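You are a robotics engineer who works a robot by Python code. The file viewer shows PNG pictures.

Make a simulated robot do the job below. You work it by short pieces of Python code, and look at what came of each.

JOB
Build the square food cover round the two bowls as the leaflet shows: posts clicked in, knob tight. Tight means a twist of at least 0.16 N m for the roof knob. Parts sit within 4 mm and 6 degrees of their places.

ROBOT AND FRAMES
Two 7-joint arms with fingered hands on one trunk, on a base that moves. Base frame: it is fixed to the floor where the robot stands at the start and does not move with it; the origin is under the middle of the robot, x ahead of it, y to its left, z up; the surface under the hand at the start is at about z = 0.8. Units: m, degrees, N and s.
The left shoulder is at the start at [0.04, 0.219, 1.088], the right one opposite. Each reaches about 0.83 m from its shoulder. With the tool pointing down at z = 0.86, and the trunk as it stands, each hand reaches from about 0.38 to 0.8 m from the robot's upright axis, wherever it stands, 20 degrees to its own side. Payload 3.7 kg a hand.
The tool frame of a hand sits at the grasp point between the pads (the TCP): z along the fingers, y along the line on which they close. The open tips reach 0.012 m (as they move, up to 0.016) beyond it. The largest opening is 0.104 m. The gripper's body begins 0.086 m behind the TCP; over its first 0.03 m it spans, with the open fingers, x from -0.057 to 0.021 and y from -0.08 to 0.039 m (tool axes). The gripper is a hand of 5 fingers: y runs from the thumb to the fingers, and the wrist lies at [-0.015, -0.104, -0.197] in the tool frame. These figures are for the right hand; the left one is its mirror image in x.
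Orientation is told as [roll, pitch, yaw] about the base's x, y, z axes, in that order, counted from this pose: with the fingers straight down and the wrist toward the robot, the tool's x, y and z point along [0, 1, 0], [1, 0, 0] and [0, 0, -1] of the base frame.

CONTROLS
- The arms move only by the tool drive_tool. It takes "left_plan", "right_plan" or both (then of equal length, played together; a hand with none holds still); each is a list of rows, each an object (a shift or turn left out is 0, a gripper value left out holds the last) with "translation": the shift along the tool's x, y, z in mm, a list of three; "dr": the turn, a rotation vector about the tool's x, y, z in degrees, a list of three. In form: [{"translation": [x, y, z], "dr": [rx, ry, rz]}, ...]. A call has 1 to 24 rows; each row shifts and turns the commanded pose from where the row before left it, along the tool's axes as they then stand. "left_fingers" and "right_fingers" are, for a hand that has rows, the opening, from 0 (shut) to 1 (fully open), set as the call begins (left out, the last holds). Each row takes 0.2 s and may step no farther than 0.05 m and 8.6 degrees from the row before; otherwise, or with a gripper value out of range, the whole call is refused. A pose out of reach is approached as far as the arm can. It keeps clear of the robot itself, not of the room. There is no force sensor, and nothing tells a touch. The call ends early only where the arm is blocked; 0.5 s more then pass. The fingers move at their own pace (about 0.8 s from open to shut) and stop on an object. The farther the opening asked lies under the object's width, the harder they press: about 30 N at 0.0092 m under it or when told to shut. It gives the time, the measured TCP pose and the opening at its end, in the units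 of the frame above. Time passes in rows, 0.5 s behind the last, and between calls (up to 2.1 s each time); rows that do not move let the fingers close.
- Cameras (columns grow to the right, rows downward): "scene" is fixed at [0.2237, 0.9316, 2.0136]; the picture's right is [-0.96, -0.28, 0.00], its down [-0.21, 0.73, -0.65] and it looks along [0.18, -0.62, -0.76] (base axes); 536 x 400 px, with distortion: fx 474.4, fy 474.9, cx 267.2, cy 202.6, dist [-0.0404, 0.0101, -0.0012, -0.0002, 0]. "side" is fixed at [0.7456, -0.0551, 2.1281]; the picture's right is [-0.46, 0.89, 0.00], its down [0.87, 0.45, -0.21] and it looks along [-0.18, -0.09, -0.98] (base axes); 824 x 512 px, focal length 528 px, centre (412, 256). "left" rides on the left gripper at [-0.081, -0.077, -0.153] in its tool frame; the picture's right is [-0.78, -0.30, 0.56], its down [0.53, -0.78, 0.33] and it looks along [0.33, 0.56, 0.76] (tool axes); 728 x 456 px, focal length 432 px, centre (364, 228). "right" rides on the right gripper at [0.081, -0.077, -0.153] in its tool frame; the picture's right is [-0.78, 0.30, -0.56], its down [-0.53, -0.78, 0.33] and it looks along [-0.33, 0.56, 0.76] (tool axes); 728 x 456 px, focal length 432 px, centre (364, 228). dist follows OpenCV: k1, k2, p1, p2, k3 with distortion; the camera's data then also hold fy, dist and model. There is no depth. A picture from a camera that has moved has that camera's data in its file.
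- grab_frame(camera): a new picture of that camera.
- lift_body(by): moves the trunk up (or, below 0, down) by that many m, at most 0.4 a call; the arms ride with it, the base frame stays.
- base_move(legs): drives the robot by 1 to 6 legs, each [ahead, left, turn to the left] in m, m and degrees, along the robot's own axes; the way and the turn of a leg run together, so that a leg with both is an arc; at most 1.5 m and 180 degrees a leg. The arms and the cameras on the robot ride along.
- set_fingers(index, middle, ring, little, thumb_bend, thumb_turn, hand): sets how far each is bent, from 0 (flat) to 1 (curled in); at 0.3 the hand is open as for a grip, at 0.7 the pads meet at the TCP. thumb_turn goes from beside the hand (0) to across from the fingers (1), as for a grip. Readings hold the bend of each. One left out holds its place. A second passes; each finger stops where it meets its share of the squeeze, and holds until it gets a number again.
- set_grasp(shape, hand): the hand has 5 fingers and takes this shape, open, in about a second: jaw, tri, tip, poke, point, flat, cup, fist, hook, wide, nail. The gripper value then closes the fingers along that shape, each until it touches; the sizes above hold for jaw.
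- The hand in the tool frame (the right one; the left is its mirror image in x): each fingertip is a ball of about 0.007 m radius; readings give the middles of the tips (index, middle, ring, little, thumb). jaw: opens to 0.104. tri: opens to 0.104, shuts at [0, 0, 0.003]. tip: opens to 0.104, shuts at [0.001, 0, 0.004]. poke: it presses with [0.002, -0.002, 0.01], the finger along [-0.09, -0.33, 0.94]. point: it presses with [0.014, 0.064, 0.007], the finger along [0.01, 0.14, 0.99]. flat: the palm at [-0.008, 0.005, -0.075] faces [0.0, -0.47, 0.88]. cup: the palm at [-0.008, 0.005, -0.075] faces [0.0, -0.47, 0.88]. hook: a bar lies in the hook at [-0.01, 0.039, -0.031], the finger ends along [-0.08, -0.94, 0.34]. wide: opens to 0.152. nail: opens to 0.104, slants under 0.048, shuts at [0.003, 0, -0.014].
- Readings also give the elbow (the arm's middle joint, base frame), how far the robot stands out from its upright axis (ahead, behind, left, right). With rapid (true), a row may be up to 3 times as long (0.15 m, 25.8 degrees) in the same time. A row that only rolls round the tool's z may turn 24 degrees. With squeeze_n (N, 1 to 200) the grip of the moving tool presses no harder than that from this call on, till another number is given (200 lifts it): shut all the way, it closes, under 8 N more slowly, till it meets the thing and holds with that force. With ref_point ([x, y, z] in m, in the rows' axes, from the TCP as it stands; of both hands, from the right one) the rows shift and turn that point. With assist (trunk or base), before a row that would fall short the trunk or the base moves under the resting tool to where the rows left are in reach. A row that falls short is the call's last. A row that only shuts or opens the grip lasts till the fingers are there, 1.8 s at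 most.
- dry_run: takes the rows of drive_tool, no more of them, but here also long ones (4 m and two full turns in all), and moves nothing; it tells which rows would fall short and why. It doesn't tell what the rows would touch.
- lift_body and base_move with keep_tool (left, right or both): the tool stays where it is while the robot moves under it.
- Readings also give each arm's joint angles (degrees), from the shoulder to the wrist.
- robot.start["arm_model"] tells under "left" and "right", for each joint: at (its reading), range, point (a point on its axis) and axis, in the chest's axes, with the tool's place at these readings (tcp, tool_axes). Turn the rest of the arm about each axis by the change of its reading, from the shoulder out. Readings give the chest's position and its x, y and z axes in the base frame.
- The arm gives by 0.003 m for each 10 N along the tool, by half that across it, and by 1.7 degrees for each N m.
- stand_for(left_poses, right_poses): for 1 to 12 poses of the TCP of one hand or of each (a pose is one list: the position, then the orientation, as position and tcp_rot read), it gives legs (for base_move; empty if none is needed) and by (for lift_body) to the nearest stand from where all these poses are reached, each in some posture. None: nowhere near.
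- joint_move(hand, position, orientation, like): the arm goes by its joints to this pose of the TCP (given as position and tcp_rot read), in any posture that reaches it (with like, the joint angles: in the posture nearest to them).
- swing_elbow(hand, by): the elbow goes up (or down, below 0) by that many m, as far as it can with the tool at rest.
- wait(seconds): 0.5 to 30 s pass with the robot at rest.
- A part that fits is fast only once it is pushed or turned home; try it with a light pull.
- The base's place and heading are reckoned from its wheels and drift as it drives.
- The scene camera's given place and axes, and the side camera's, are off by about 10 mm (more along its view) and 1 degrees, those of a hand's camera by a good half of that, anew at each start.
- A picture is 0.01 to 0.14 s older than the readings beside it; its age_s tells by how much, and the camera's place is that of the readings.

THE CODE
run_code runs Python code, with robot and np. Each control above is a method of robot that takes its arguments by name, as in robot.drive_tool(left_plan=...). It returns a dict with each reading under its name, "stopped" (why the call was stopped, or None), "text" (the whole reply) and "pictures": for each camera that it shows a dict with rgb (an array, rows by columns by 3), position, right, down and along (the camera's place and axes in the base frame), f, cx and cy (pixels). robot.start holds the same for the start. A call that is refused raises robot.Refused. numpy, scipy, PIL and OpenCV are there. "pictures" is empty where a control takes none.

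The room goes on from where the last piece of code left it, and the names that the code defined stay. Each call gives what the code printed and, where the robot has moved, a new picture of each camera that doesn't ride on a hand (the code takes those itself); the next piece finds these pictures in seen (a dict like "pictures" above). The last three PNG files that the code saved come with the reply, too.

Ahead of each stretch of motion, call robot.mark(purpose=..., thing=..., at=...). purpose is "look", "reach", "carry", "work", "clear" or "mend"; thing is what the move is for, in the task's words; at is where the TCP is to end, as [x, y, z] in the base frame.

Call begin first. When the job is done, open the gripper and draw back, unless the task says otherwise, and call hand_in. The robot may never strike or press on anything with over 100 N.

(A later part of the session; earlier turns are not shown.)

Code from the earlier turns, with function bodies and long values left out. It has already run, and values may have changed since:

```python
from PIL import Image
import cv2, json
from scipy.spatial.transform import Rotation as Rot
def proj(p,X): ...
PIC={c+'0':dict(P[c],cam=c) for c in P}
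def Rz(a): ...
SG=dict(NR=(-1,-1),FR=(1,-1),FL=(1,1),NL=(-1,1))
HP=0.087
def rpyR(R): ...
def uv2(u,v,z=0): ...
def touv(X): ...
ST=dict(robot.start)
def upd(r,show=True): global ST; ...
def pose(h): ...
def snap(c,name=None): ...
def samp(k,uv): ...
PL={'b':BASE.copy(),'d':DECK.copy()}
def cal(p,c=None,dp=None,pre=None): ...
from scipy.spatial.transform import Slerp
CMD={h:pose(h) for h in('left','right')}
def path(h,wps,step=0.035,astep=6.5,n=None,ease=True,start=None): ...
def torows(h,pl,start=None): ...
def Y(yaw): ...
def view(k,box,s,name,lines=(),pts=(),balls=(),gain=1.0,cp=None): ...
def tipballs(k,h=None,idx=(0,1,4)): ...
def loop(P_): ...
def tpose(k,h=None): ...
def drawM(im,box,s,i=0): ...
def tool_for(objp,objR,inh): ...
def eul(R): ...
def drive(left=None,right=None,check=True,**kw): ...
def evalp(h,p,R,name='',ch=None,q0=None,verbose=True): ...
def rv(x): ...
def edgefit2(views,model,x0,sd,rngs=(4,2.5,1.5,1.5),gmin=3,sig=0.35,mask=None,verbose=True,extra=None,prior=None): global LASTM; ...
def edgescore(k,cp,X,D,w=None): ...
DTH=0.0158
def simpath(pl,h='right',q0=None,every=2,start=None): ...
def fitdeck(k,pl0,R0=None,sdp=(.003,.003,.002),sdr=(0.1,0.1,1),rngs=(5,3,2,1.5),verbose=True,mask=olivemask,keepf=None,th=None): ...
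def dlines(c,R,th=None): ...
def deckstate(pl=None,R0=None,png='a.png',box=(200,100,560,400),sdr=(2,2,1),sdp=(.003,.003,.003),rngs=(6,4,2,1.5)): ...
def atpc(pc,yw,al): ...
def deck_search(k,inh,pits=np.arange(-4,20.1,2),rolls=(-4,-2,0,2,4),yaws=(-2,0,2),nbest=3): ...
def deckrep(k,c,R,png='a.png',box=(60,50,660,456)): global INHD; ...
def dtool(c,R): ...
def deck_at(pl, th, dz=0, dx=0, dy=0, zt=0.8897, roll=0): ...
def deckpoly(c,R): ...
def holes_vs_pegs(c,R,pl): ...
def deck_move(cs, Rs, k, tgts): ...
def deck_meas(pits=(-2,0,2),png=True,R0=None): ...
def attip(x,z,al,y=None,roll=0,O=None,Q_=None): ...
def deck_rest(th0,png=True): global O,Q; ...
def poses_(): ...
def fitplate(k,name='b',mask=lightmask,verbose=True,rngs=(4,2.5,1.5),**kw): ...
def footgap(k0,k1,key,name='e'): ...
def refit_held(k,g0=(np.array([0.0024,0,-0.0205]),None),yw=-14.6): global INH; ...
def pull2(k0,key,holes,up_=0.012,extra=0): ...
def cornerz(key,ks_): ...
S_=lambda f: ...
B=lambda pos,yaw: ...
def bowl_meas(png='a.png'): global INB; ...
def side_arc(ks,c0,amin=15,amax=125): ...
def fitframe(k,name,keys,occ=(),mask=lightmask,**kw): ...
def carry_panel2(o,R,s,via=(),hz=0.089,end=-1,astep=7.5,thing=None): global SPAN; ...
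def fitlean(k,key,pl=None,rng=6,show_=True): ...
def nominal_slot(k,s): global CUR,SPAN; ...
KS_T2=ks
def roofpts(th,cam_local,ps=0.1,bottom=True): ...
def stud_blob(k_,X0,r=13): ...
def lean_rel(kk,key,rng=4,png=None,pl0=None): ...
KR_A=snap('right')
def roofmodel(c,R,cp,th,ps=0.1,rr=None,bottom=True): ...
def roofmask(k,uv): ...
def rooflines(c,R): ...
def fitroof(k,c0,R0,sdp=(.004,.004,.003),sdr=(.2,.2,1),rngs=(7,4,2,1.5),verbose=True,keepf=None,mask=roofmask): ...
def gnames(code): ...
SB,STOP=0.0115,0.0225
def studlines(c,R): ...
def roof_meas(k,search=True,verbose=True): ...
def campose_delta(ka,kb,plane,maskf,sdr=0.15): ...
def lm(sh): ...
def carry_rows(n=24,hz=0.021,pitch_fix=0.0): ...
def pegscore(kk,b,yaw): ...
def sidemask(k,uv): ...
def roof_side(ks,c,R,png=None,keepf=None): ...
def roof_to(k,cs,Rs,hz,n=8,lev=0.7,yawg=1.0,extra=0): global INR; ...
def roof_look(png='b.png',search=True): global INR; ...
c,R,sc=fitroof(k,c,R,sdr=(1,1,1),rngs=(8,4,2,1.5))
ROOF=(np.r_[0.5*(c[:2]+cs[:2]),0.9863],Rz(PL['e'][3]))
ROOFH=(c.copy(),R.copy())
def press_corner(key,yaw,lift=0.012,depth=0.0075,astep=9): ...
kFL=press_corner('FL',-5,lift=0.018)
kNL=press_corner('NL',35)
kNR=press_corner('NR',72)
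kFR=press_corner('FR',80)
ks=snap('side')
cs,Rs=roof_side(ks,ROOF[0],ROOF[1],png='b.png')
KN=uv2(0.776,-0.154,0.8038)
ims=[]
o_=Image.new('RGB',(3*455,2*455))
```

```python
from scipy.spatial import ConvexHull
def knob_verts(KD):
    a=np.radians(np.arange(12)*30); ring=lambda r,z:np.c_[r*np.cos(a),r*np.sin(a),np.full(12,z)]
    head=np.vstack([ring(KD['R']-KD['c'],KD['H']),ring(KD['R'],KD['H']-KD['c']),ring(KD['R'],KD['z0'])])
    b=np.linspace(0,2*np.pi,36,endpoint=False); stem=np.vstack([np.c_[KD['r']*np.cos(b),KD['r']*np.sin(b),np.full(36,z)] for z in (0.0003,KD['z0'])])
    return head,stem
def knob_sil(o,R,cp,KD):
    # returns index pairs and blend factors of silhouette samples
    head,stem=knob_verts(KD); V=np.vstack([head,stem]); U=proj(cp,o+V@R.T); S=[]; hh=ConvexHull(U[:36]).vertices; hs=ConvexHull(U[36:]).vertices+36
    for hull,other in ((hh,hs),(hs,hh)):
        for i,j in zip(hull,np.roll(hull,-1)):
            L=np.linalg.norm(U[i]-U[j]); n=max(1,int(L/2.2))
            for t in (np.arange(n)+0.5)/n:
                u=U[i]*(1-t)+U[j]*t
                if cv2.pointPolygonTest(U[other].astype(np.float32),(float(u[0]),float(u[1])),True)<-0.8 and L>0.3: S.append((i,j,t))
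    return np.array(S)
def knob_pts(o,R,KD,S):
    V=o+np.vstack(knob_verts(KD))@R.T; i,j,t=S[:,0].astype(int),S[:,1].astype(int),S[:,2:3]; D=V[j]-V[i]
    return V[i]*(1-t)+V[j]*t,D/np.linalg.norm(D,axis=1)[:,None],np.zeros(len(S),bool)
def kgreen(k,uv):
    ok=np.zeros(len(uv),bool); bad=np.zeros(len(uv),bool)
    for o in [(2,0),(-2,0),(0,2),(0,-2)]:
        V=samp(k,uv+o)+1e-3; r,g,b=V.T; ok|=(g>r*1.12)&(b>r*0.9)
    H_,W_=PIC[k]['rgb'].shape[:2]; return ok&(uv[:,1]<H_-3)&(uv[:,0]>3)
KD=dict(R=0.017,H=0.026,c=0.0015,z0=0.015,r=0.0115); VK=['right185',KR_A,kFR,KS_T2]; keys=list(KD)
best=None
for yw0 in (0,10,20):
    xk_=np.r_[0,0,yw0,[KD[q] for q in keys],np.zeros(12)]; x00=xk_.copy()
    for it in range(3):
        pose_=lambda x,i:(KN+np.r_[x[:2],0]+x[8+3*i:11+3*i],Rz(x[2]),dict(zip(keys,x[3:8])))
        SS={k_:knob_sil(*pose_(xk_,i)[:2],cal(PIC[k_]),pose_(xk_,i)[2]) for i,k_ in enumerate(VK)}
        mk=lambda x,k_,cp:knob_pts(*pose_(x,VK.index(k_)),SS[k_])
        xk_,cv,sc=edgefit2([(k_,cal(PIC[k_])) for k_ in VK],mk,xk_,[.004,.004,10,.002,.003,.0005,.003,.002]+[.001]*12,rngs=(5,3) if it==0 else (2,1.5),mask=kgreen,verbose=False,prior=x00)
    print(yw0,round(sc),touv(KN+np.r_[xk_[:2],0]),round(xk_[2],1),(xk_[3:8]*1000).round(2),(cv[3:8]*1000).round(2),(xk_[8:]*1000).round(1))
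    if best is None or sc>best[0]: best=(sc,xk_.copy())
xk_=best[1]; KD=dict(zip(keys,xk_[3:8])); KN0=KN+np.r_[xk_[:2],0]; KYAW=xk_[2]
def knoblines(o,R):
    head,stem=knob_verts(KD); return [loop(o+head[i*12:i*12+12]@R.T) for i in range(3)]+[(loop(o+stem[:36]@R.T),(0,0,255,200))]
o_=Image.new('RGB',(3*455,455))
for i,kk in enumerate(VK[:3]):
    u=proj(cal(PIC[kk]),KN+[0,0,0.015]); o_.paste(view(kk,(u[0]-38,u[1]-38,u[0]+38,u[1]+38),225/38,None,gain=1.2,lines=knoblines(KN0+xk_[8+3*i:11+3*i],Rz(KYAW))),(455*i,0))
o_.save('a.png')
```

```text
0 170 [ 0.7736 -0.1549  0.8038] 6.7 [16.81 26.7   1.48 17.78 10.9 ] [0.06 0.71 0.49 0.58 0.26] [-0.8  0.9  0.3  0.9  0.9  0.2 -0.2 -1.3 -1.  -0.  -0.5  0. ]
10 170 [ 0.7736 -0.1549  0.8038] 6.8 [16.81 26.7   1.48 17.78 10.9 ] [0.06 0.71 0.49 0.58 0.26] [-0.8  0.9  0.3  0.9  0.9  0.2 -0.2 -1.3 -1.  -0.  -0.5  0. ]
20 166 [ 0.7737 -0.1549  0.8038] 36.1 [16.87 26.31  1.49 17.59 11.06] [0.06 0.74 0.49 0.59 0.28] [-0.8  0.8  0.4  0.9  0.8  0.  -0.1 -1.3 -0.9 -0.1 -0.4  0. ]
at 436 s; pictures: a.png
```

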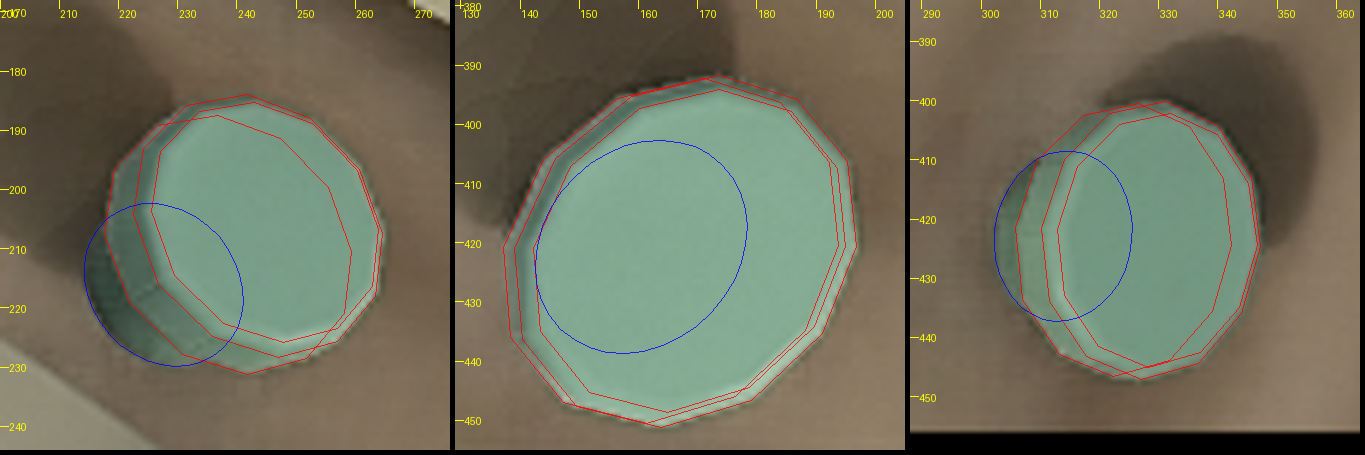

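```python
KG=0.0215; yk=KYAW+75; Rg=Y(yk); KC=np.array([0.0003,0.001,0.0035])
KNp=KN0+[0,-0.0005,0]; gk=KNp+[0,0,KG]-Rg@KC
robot.mark(purpose='reach',thing='knob',at=list(gk))
pc,Rc=CMD['right']; zt=pose('right')[0][2]; st=(np.r_[pc[:2],zt+0.012],Rc); gu=touv(gk)
pl=[(np.r_[pc[:2],zt+0.002],Rc),st]+path('right',[(uv2(0.73,-0.158,1.014),Rg),(uv2(gu[0]-0.002,gu[1],0.975),Rg),(gk+[0,0,0.05],Rg)],start=st,step=0.036)
d=robot.dry_run(right_plan=torows('right',pl+[(gk,Rg)])); print(d['text']); simpath(pl+[(gk,Rg)],every=3)
drive(right=pl,rf=0.45)
upd(robot.set_grasp(shape='tri',hand='right')); print(ST['right_fingertips'])
def fitknob(k,o0,R0_,sdp=(.003,.003,.001),sdr=(.2,.2,8),rngs=((6,3),(2,1.5)),verbose=True,mask=kgreen):
    cp=cal(PIC[k]); x=np.zeros(6); ps=lambda x:(o0+x[:3]+(R0_-rv(x[3:])@R0_)@[0,0,KG],rv(x[3:])@R0_)
    for rg in rngs:
        S=knob_sil(*ps(x),cp,KD); x,cv,sc=edgefit2([(k,cp)],lambda x,k,cp:knob_pts(*ps(x),KD,S),x,list(sdp)+list(sdr),rngs=rg,mask=mask,verbose=False,prior=np.zeros(6))
    if verbose: print('  knob d',(x[:3]*1000).round(1),x[3:].round(1),'sd',(cv[:3]*1000).round(2),cv[3:].round(2),'score',round(sc),'of',len(S))
    return ps(x)+(sc,)
k=snap('right'); ko,kR,sc=fitknob(k,KNp,Rz(KYAW)); p,Rt=tpose(k); print('head centre in tool',(Rt.T@(ko+[0,0,KG]-p)*1000).round(1))
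view(k,(0,0,728,456),1.8,'b.png'); box=(240,230,420,400); im=view(k,box,6,None,lines=knoblines(ko,kR)); drawM(im,box,6).save('a.png')
```

```text
every row is in reach
right fingertips at the last pose, as now bent (base frame): [[0.712, -0.332, 0.825], [0.718, -0.348, 0.876], [0.735, -0.355, 0.884], [0.745, -0.357, 0.891], [0.708, -0.358, 0.826]]
0 e 0.0 [ 102   63 -102   84  131  -80  -77] tcp [ 0.679 -0.145  1.   ] minz 0.99 cam [ 0.604 -0.229  1.154] wrist [ 0.7  -0.25  1.2 ] elbow [ 0.42 -0.34  1.2 ]
3 e 0.0 [ 101   52 -100   65  134  -87  -85] tcp [ 0.733 -0.158  1.014] minz 1.004 cam [ 0.661 -0.243  1.167] wrist [ 0.76 -0.26  1.21] elbow [ 0.47 -0.3   1.2 ]
6 e 0.0 [  89   42 -101   47  134  -84  -96] tcp [ 0.774 -0.156  0.925] minz 0.915 cam [ 0.702 -0.242  1.078] wrist [ 0.8  -0.26  1.12] elbow [ 0.51 -0.26  1.16]
9 e 0.0 [  78   37 -100   37  136  -80 -106] tcp [ 0.774 -0.156  0.829] minz 0.819 cam [ 0.702 -0.242  0.982] wrist [ 0.8  -0.26  1.03] elbow [ 0.52 -0.24  1.11]
right 9 rows; meas-cmd mm [1.1 1.5 0.2] deg [ 0.08 -0.11  0.24] gap 0.047 elbow [ 0.513 -0.262  1.15 ]
[[0.0079, 0.058, 0.0024], [-0.0087, 0.0521, 0.0041], [-0.0248, -0.007, -0.0545], [-0.0358, -0.0079, -0.0621], [0.0004, -0.0586, 0.0023]]
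  knob d [ 2.2 -0.2 -0.7] [ 0.1 -0.1  0.9] sd [0.15 0.12 0.34] [0.19 0.18 0.77] score 63 of 80
head centre in tool [ 0.1 -1.1 55.8]
at 440 s; pictures: scene, side, b.png, a.png
```

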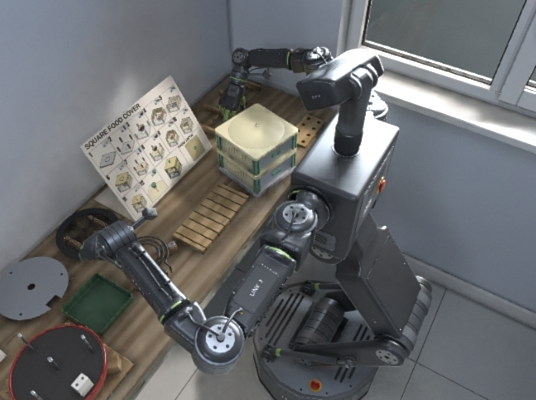

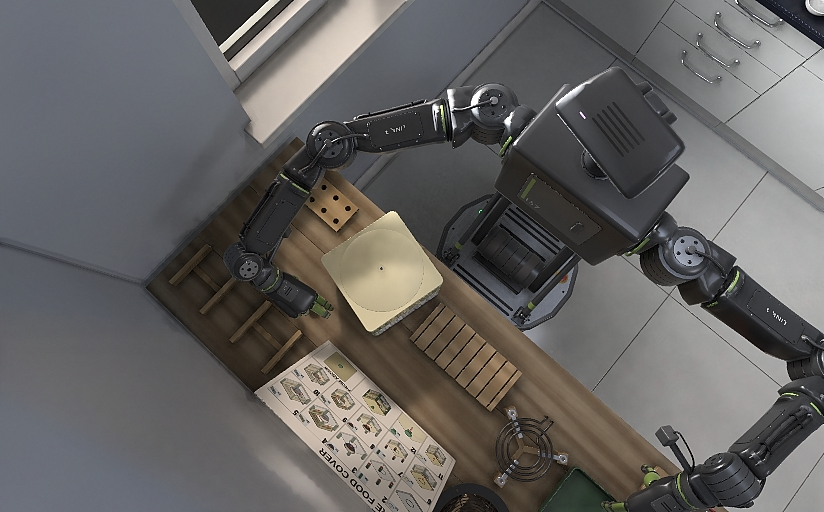

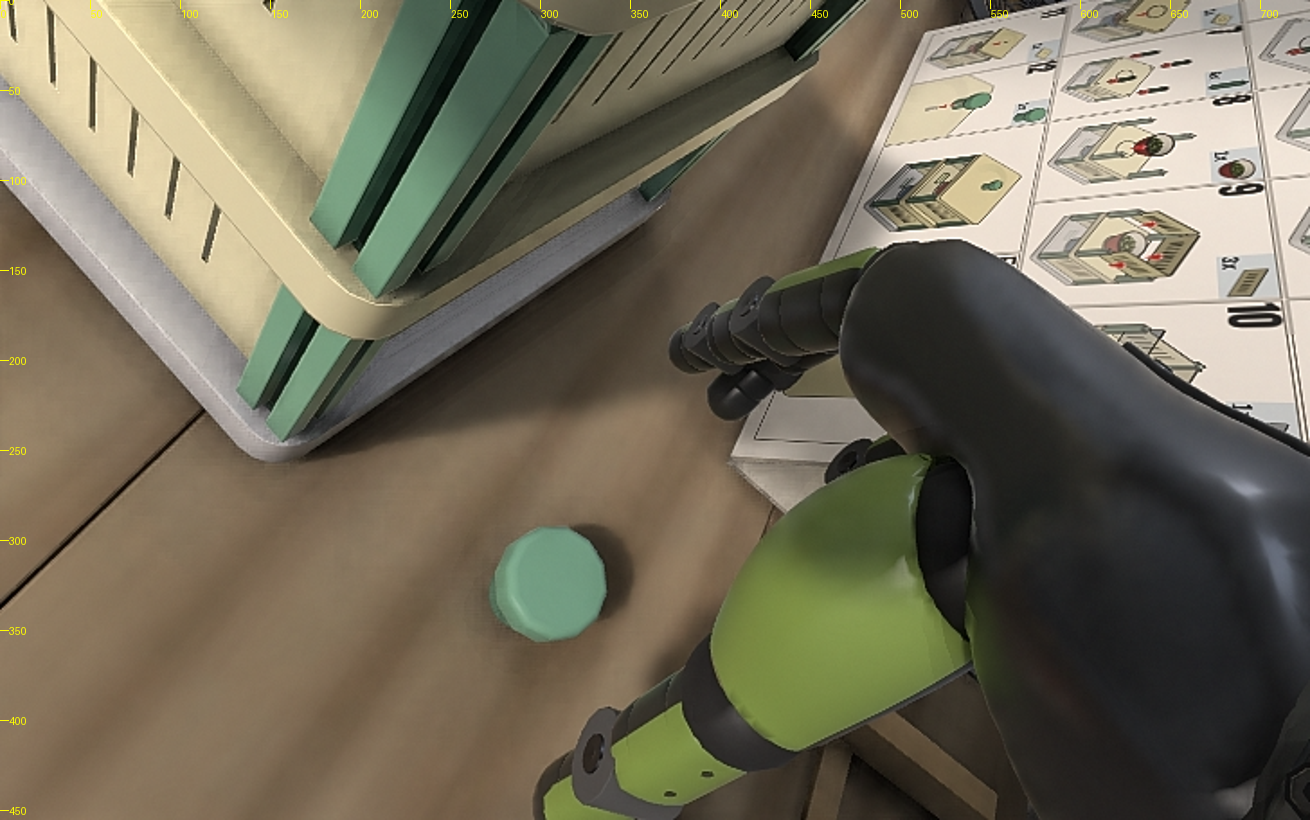

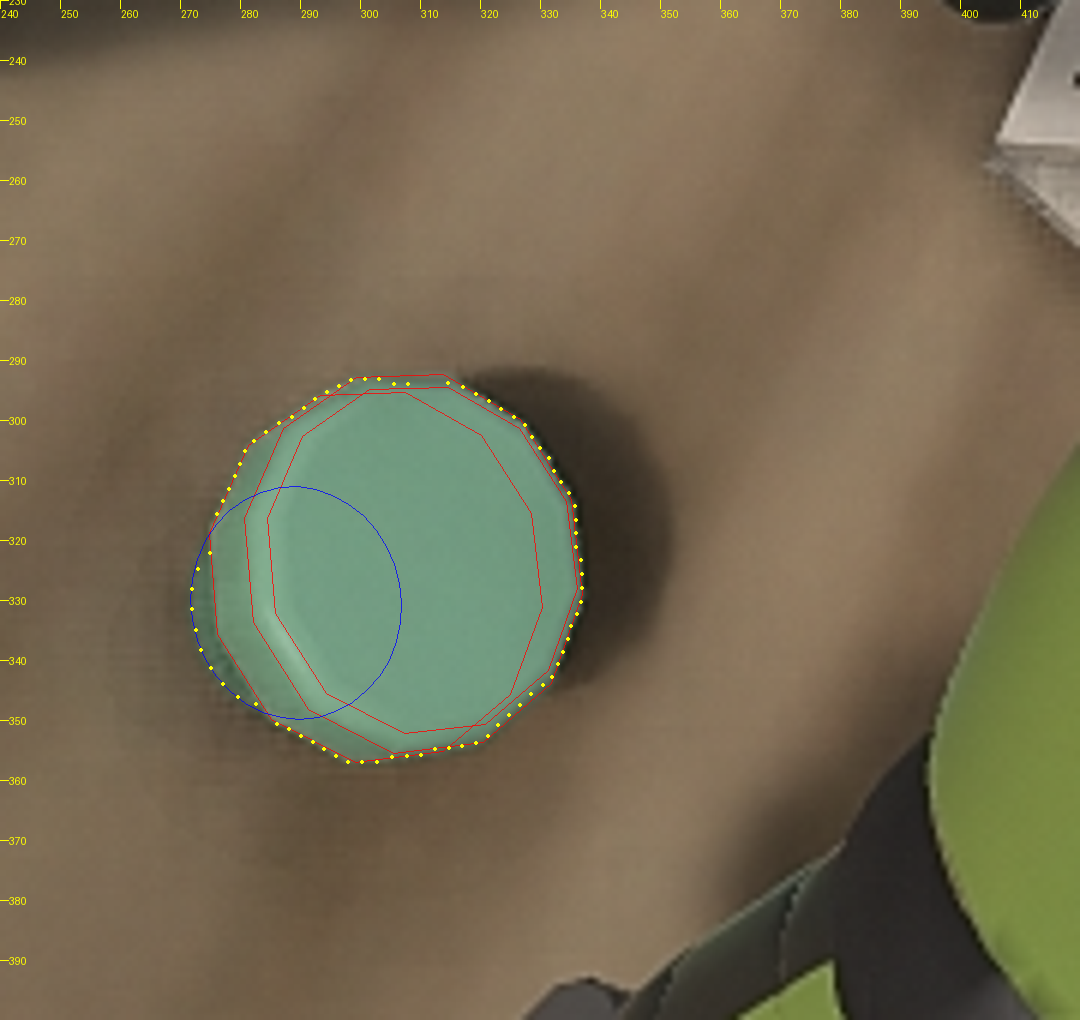

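```python
CMD['right']=(p,Rt); KC=np.array([0.0002,0.0005,0.0062]); Rg=Y(eul(kR)[2]+75); gk=ko+[0,0,KG]-Rg@KC
drive(right=[(gk+[0,0,z],Rg) for z in (0.036,0.018,0.006,0.0)],rf=0.41)
k=snap('right'); ko,kR,sc=fitknob(k,ko,kR); p,Rt=tpose(k); print('head centre in tool',(Rt.T@(ko+[0,0,KG]-p)*1000).round(1),ST['right_fingertips'])
box=(280,210,440,400); im=view(k,box,5.5,None,lines=knoblines(ko,kR),balls=tipballs(k)); drawM(im,box,5.5).save('a.png'); view(k,(0,0,728,456),1.8,'b.png')
```

```text
right 4 rows; meas-cmd mm [-1.2 -0.6 -1.6] deg [-0.32 -0.16 -0.1 ] gap 0.0454 elbow [ 0.519 -0.247  1.118]
  knob d [-0.7 -0.7 -0.8] [ 0.  -0.2 -1.4] sd [0.17 0.11 0.28] [0.18 0.19 0.77] score 63 of 93
head centre in tool [-0.4  1.2  5.6] [[0.0093, 0.0275, 0.0038], [-0.0085, 0.0292, 0.0034], [-0.0248, -0.007, -0.0545], [-0.0358, -0.0079, -0.0621], [0.0004, -0.0316, 0.0026]]
at 443 s; pictures: scene, side, a.png, b.png
```

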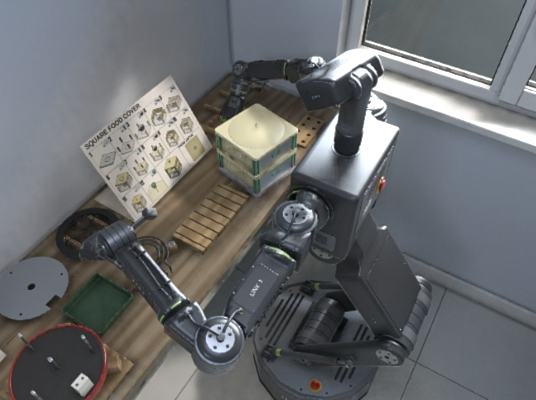

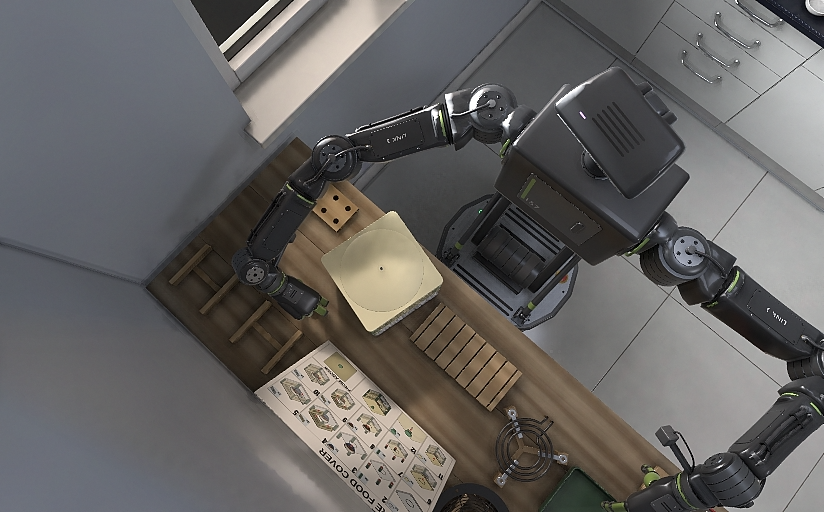

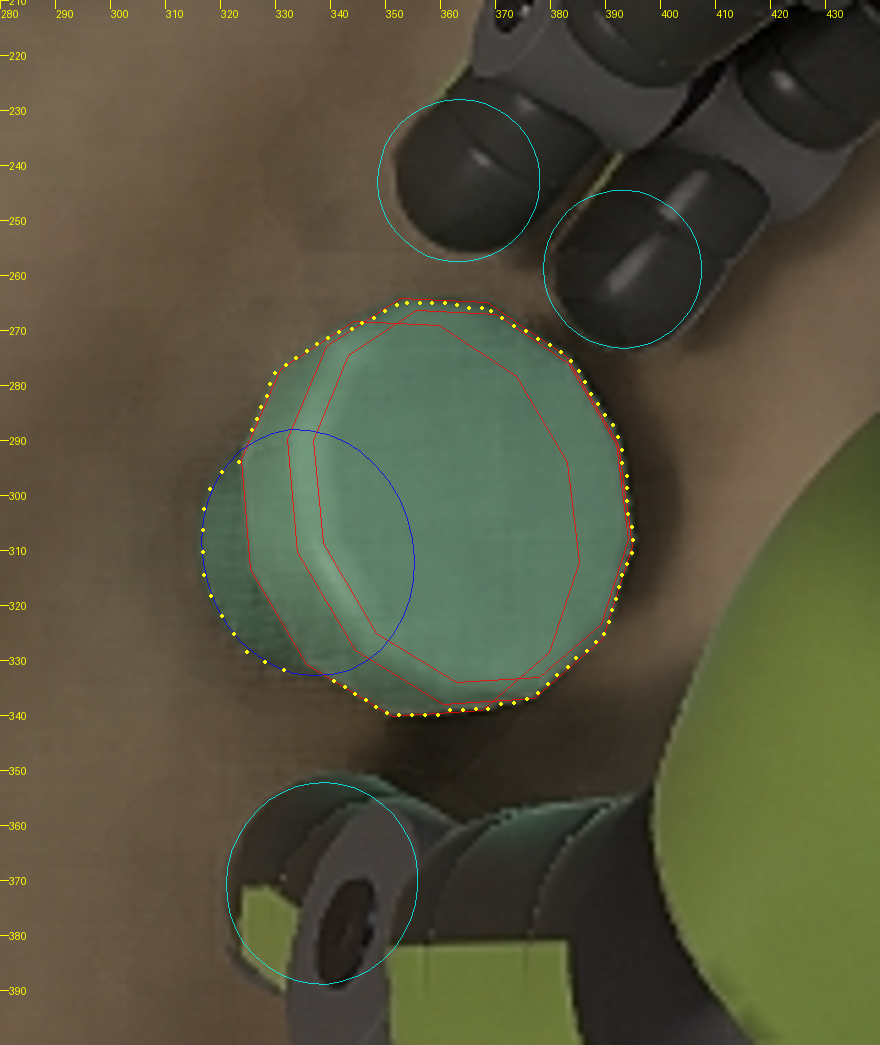

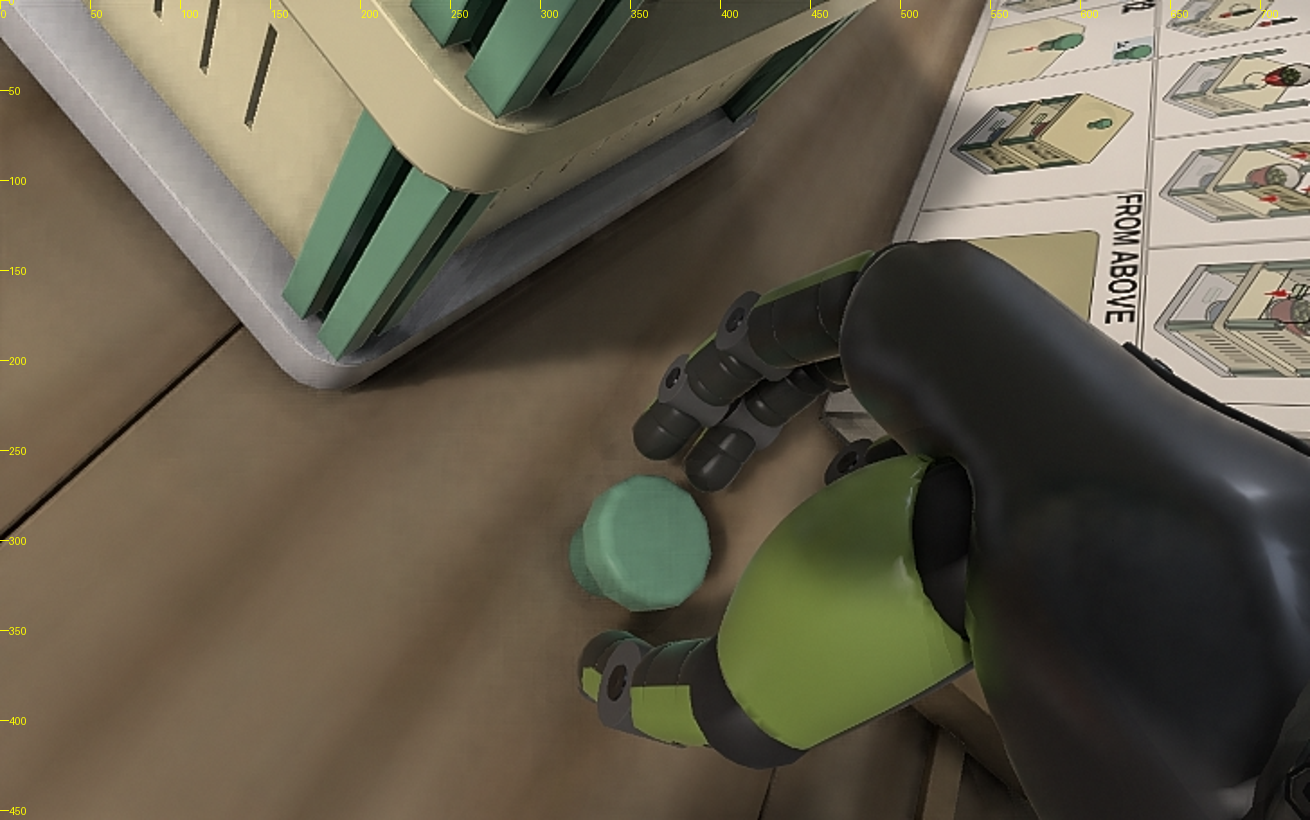

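```python
CMD['right']=(p,Rt); KC=np.array([0.0003,-0.0005,0.0028]); gk=ko+[0,0,KG]-Rt@KC
drive(right=[(gk,Rt)])
drive(right=[(gk,Rt)],rf=0.0,squeeze_n=14)
def knobmask(k,uv):
    ok=kgreen(k,uv)
    if PIC[k]['cam']=='right':
        p,Rt=tpose(k); cp=cal(PIC[k])
        for (X,r),rr in zip(tipballs(k),(16,15.5,21)): ok&=np.linalg.norm(uv-proj(cp,X),axis=1)>rr
        th=proj(cp,tipballs(k)[2][0]); ok&=~((uv[:,0]>th[0]-5)&(uv[:,1]>th[1]-19+0.15*(uv[:,0]-th[0])))
    return ok
k=snap('right'); ko,kR,sc=fitknob(k,ko,kR,sdr=(2,2,5),mask=knobmask); p,Rt=tpose(k); print('head centre in tool',(Rt.T@(ko+kR@[0,0,KG]-p)*1000).round(1),eul(kR),ST['right_fingertips'])
box=(280,210,440,400); im=view(k,box,5.5,None,lines=knoblines(ko,kR),balls=tipballs(k)); drawM(im,box,5.5).save('a.png')
```

```text
right 1 rows; meas-cmd mm [-0.1 -1.  -1.3] deg [0.11 0.   0.08] gap 0.0417 elbow [ 0.521 -0.246  1.116]
right 1 rows; meas-cmd mm [ 0.1 -1.3 -0.8] deg [ 0.02  0.02 -0.02] gap 0.0264 elbow [ 0.521 -0.246  1.116]
  knob d [-2.   0.  -0.2] [-1.  -1.  -0.3] sd [0.25 0.21 0.46] [0.73 0.68 0.76] score 46 of 101
head centre in tool [ 0.6 -0.   3.1] [-0.95 -1.3   6.03] [[0.0089, 0.0197, 0.0044], [-0.0086, 0.0215, 0.0035], [-0.0248, -0.007, -0.0545], [-0.0359, -0.0079, -0.0619], [-0.0001, -0.0207, 0.003]]
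at 445 s; pictures: scene, side, a.png
```

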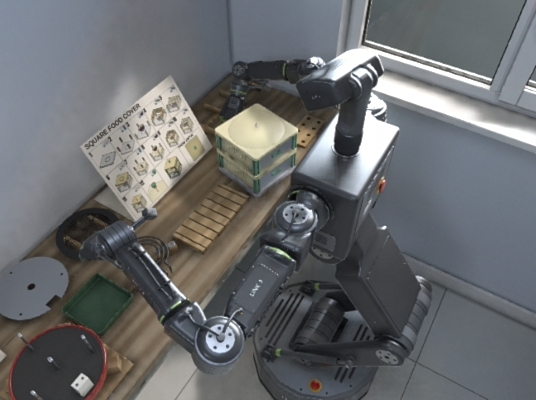

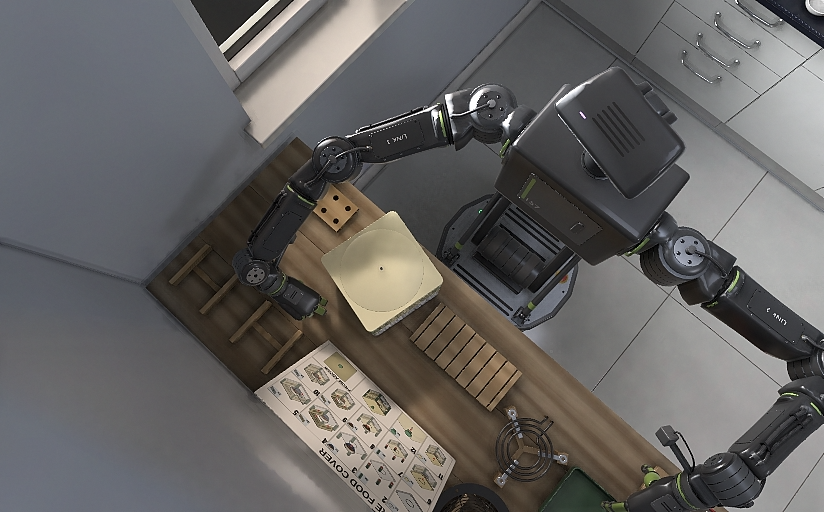

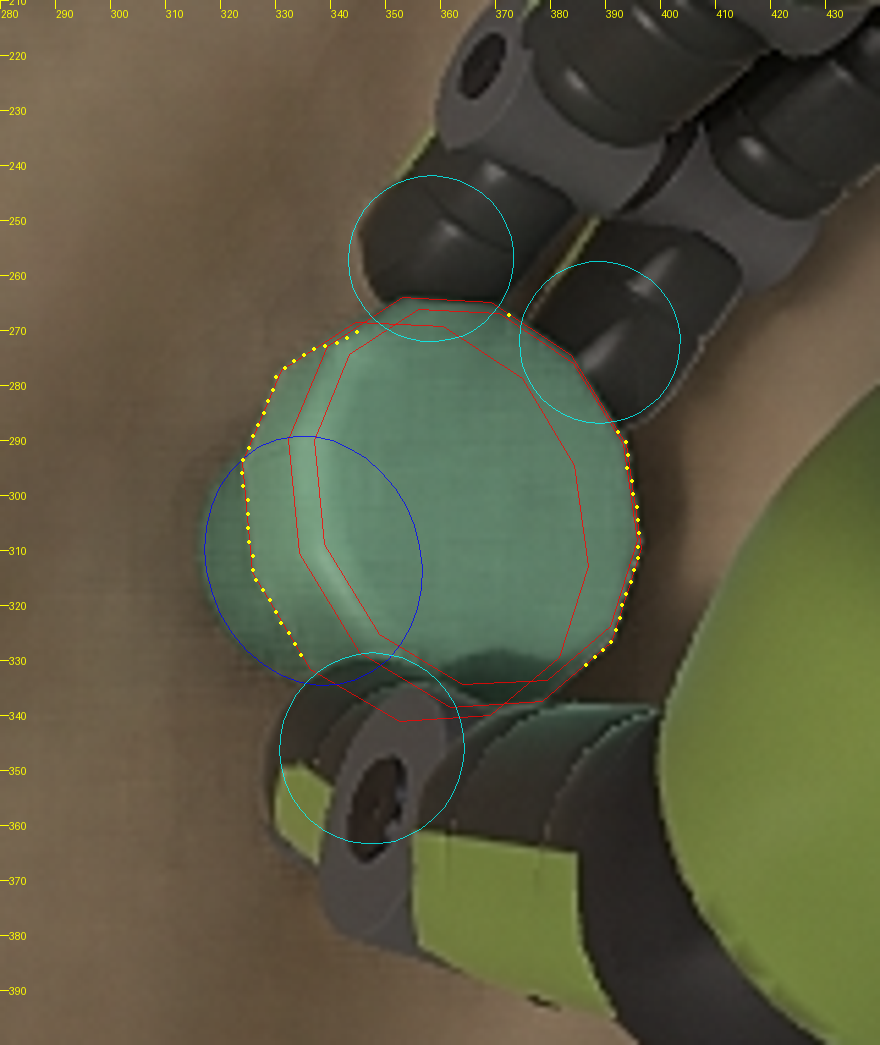

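```python
INK=(Rt.T@(ko-p),Rt.T@Rz(eul(kR)[2])); CMD['right']=(p,Rt); print(INK[0])
ST0=ROOFH[0].copy(); ST0[2]=0.9863+SB
def ktool(yaw,z): return ST0+[0,0,z]-Y(yaw)@INK[0],Y(yaw)
gu=touv(p)
for y0 in (135,150,165):
    w=[(uv2(gu[0]+0.002,gu[1],0.93),Rt),(uv2(gu[0]-0.01,gu[1]+0.003,1.03),Y(88)),(uv2(0.69,-0.10,1.058),Y(0.5*(88+y0))),ktool(y0,0.026)]
    pl=path('right',w,step=0.036,astep=7.5)
    d=robot.dry_run(right_plan=torows('right',pl[1::2]+[ktool(y_,0.003) for y_ in np.linspace(y0,-45,12)])); print(y0,len(pl),d['text'][:400])
q=simpath(pl+[ktool(y_,0.003) for y_ in np.arange(165,-50,-15)],every=2)
```

```text
[ 0.0001 -0.0001  0.0246]
135 13 every row is in reach
right fingertips at the last pose, as now bent (base frame): [[0.611, -0.211, 1.022], [0.599, -0.225, 1.022], [0.568, -0.217, 1.081], [0.559, -0.224, 1.088], [0.575, -0.189, 1.023]]
150 15 every row is in reach
right fingertips at the last pose, as now bent (base frame): [[0.611, -0.211, 1.022], [0.599, -0.225, 1.022], [0.568, -0.217, 1.081], [0.559, -0.224, 1.088], [0.575, -0.189, 1.023]]
165 17 every row is in reach
right fingertips at the last pose, as now bent (base frame): [[0.611, -0.211, 1.022], [0.599, -0.225, 1.022], [0.568, -0.217, 1.081], [0.559, -0.224, 1.088], [0.575, -0.189, 1.023]]
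0 e 0.0 [  81   39 -102   42  136  -79 -104] tcp [ 0.775 -0.156  0.847] minz 0.837 cam [ 0.703 -0.241  1.   ] wrist [ 0.8  -0.26  1.04] elbow [ 0.52 -0.25  1.13]
2 e 0.0 [  90   42 -102   47  135  -84  -97] tcp [ 0.776 -0.156  0.92 ] minz 0.91 cam [ 0.704 -0.241  1.073] wrist [ 0.8  -0.26  1.12] elbow [ 0.51 -0.26  1.16]
4 e 0.0 [  98   42 -102   48  135  -93  -94] tcp [ 0.77  -0.155  1.003] minz 0.993 cam [ 0.704 -0.245  1.156] wrist [ 0.8  -0.25  1.2 ] elbow [ 0.51 -0.26  1.2 ]
6 e 0.0 [ 102   41 -102   48  136 -100  -99] tcp [ 0.755 -0.148  1.039] minz 1.029 cam [ 0.705 -0.248  1.192] wrist [ 0.8  -0.24  1.24] elbow [ 0.51 -0.26  1.22]
8 e 0.0 [ 105   41 -105   56  138 -105 -105] tcp [ 0.724 -0.126  1.053] minz 1.043 cam [ 0.702 -0.236  1.206] wrist [ 0.8  -0.2   1.25] elbow [ 0.51 -0.26  1.23]
10 e 0.0 [ 109   41 -108   66  140 -106 -111] tcp [ 0.691 -0.101  1.058] minz 1.048 cam [ 0.699 -0.212  1.211] wrist [ 0.78 -0.16  1.25] elbow [ 0.51 -0.26  1.25]
12 e 0.0 [ 113   39 -113   74  141 -107 -120] tcp [ 0.663 -0.081  1.057] minz 1.047 cam [ 0.7   -0.186  1.21 ] wrist [ 0.76 -0.11  1.25] elbow [ 0.51 -0.25  1.26]
14 e 0.0 [ 117   36 -117   83  141 -107 -128] tcp [ 0.637 -0.061  1.054] minz 1.044 cam [ 0.699 -0.153  1.207] wrist [ 0.74 -0.06  1.25] elbow [ 0.51 -0.24  1.28]
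16 e 0.0 [ 120   34 -121   87  142 -105 -134] tcp [ 0.621 -0.049  1.048] minz 1.038 cam [ 0.698 -0.131  1.201] wrist [ 0.73 -0.04  1.25] elbow [ 0.51 -0.22  1.3 ]
18 e 0.0 [ 119   37 -125   88  145  -97 -125] tcp [ 0.621 -0.049  1.025] minz 1.015 cam [ 0.674 -0.148  1.178] wrist [ 0.73 -0.06  1.22] elbow [ 0.5  -0.24  1.29]
20 e 0.0 [ 121   46 -125   93  148  -84 -102] tcp [ 0.621 -0.049  1.025] minz 1.015 cam [ 0.618 -0.161  1.178] wrist [ 0.71 -0.11  1.22] elbow [ 0.47 -0.28  1.28]
22 e 0.0 [ 126   56 -128  103  144  -67  -76] tcp [ 0.622 -0.049  1.025] minz 1.015 cam [ 0.562 -0.144  1.178] wrist [ 0.66 -0.15  1.22] elbow [ 0.43 -0.32  1.27]
24 e 0.0 [ 133   64 -132  115  129  -50  -41] tcp [ 0.622 -0.049  1.025] minz 1.015 cam [ 0.523 -0.102  1.178] wrist [ 0.61 -0.15  1.22] elbow [ 0.39 -0.34  1.26]
26 e 0.0 [ 138   68 -133  127   98  -46   11] tcp [ 0.622 -0.049  1.025] minz 1.015 cam [ 0.51  -0.046  1.178] wrist [ 0.56 -0.13  1.22] elbow [ 0.36 -0.35  1.26]
28 e 0.0 [ 136   64 -129  136   73  -58   61] tcp [ 0.622 -0.049  1.025] minz 1.015 cam [0.527 0.01  1.178] wrist [ 0.52 -0.09  1.22] elbow [ 0.38 -0.34  1.27]
30 e 0.0 [ 134   52 -125  137   70  -76  101] tcp [ 0.622 -0.05   1.025] minz 1.015 cam [0.569 0.049 1.178] wrist [ 0.52 -0.04  1.22] elbow [ 0.42 -0.3   1.3 ]
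31 e 0.0 [ 133   45 -124  135   75  -84  116] tcp [ 0.622 -0.05   1.025] minz 1.015 cam [0.596 0.059 1.178] wrist [ 0.52 -0.01  1.22] elbow [ 0.45 -0.28  1.32]
at 445 s; pictures: scene, side
```

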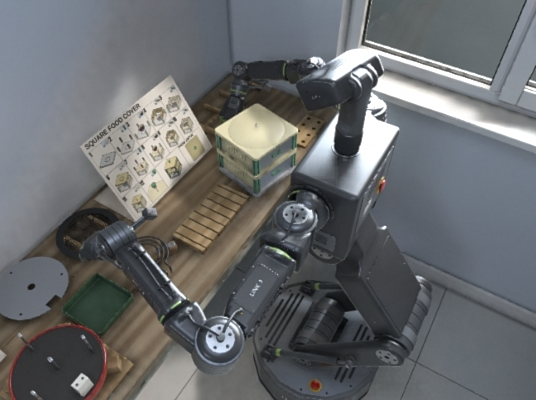

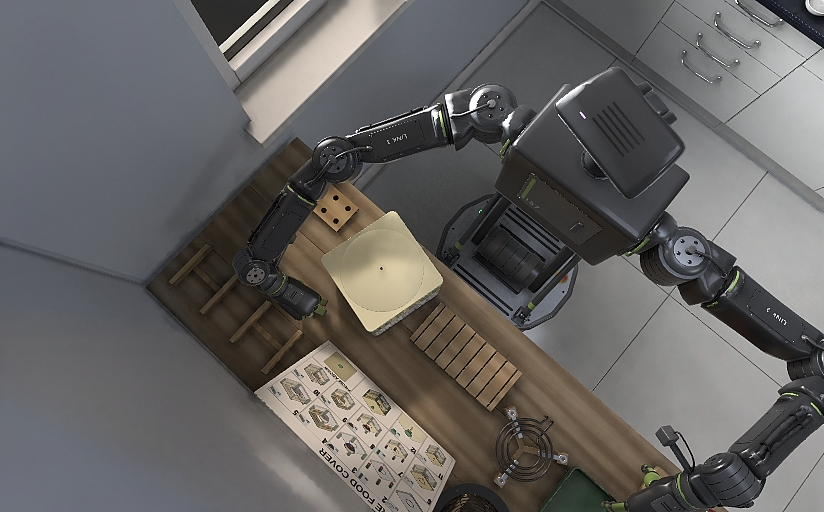

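```python
y0=150
robot.mark(purpose='carry',thing='knob',at=list(ktool(y0,0.008)[0]))
w=[(uv2(gu[0]+0.002,gu[1],0.93),Rt),(uv2(gu[0]-0.01,gu[1]+0.003,1.03),Y(88)),(uv2(0.69,-0.10,1.058),Y(0.5*(88+y0))),ktool(y0,0.030)]
drive(right=path('right',w,step=0.036,astep=7.5))
def knob_look(k=None,sdr=(3,3,5),png='a.png',roofpng=None):
    global INK,RFH
    k=k or snap('right'); p,Rt=tpose(k)
    cr_,Rr_,sc=fitroof(k,np.r_[ROOFH[0][:2],0.9863],ROOF[1],sdp=(.003,.003,.002),sdr=(.3,.3,1),rngs=(8,4,2,1.5),verbose=False)
    o,Rk,sck=fitknob(k,p+Rt@INK[0],Rt@INK[1],sdp=(.002,.002,.002),sdr=sdr,mask=knobmask,verbose=False); INK=(Rt.T@(o-p),Rt.T@Rk); RFH=(cr_,Rr_)
    print('  roof',((cr_-ROOF[0])*1000).round(1),eul(Rz(-PL['e'][3])@Rr_),round(sc),'| knob foot vs stud base',((o-cr_-Rr_@[0,0,SB])*1000).round(1),'rot',eul(Rk),'score',round(sck),'head in tool',(Rt.T@(o+Rk@[0,0,KG]-p)*1000).round(1),'yaw in hand',round(eul(Rk)[2]-rpyR(Rt)[2],1))
    if png: box=(270,210,440,400); im=view(k,box,5.5,None,lines=knoblines(o,Rk)+[(l,(255,0,255,255)) for l in studlines(cr_,Rr_)],gain=1.2); drawM(im,box,5.5).save(png)
    if roofpng: view(k,(0,0,728,456),1.8,roofpng,lines=rooflines(cr_,Rr_))
    return k,o,Rk,cr_,Rr_
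k,o,Rk,cr_,Rr_=knob_look(roofpng='b.png')
```

```text
right 15 rows; meas-cmd mm [1.1 1.5 0.1] deg [0.15 0.26 0.1 ] gap 0.025 elbow [ 0.51  -0.258  1.231]
  roof [-0.5  0.3 -0.9] [-0.3   0.17 -0.14] 55 | knob foot vs stud base [ 0.5  1.8 30.5] rot [-1.93 -0.87 73.91] score 42 head in tool [0.4 0.9 2.6] yaw in hand -76.1
at 448 s; pictures: scene, side, a.png, b.png
```

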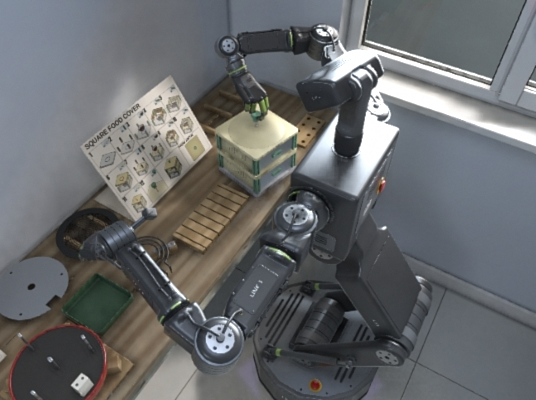

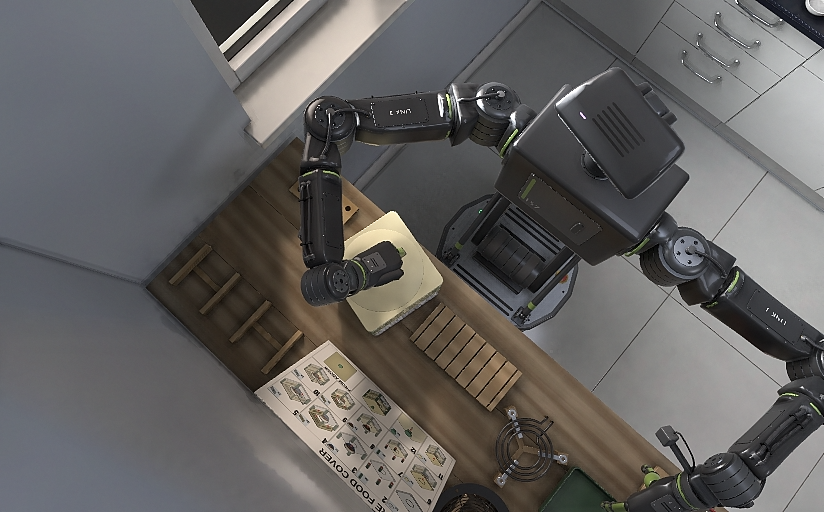

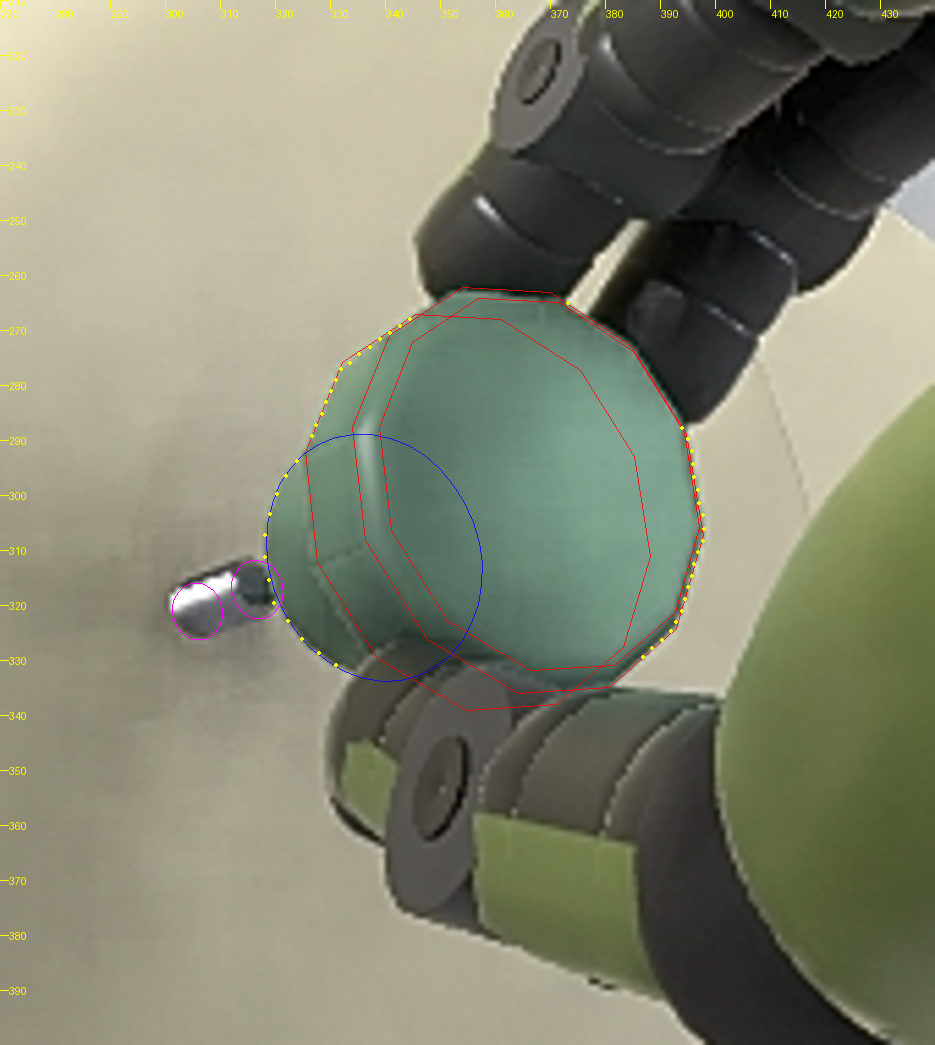

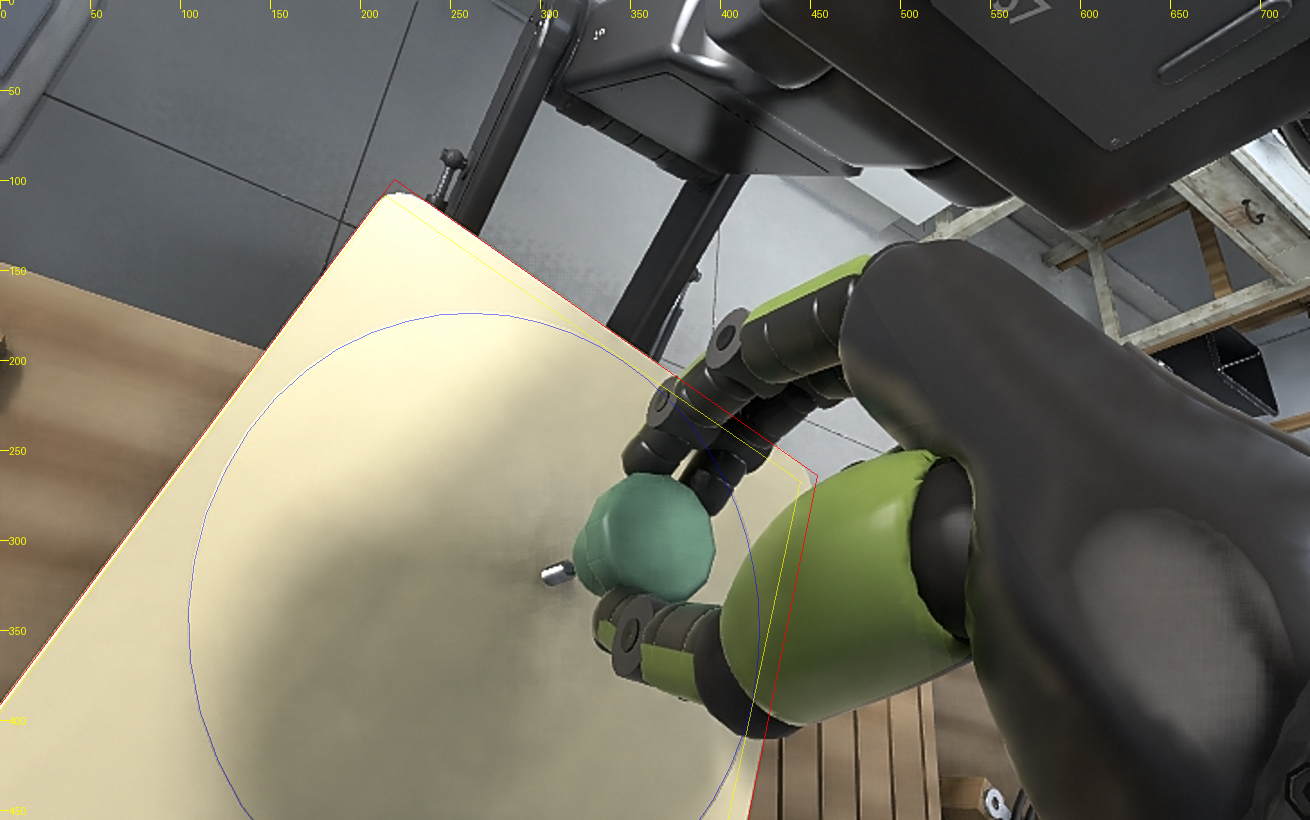

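```python
def knob_to(k,o,Rk,cr_,zs,lev=0.6):
    p,Rt=tpose(k); CMD['right']=(p,Rt); e=eul(Rk); ax=Rk[:,2]; rot=np.cross(ax,[0,0,1]); rows=[]; b=cr_+[0,0,SB]
    for i,z in enumerate(zs):
        a=min(1,(i+1)/min(2,len(zs))); Ri=Rot.from_rotvec(rot*lev*a).as_matrix()@Rk; rows.append(tool_for(np.r_[(o+(b-o)*a)[:2],b[2]+z],Ri,INK))
    drive(right=rows)
knob_to(k,o,Rk,cr_,(0.025,0.019,0.0155,0.0145))
k,o,Rk,cr_,Rr_=knob_look(sdr=(1.5,1.5,3))
```

```text
right 4 rows; meas-cmd mm [ 0.3 -0.5  1.3] deg [ 0.02 -0.23 -0.01] gap 0.025 elbow [ 0.51  -0.261  1.227]
  roof [ 0.6 -0.7  0.6] [-0.05  0.13 -0.05] 54 | knob foot vs stud base [-0.9 -0.6 13.7] rot [-1.3  -0.38 74.36] score 41 head in tool [-0.1  1.4  3.4] yaw in hand -75.7
at 449 s; pictures: scene, side, a.png
```

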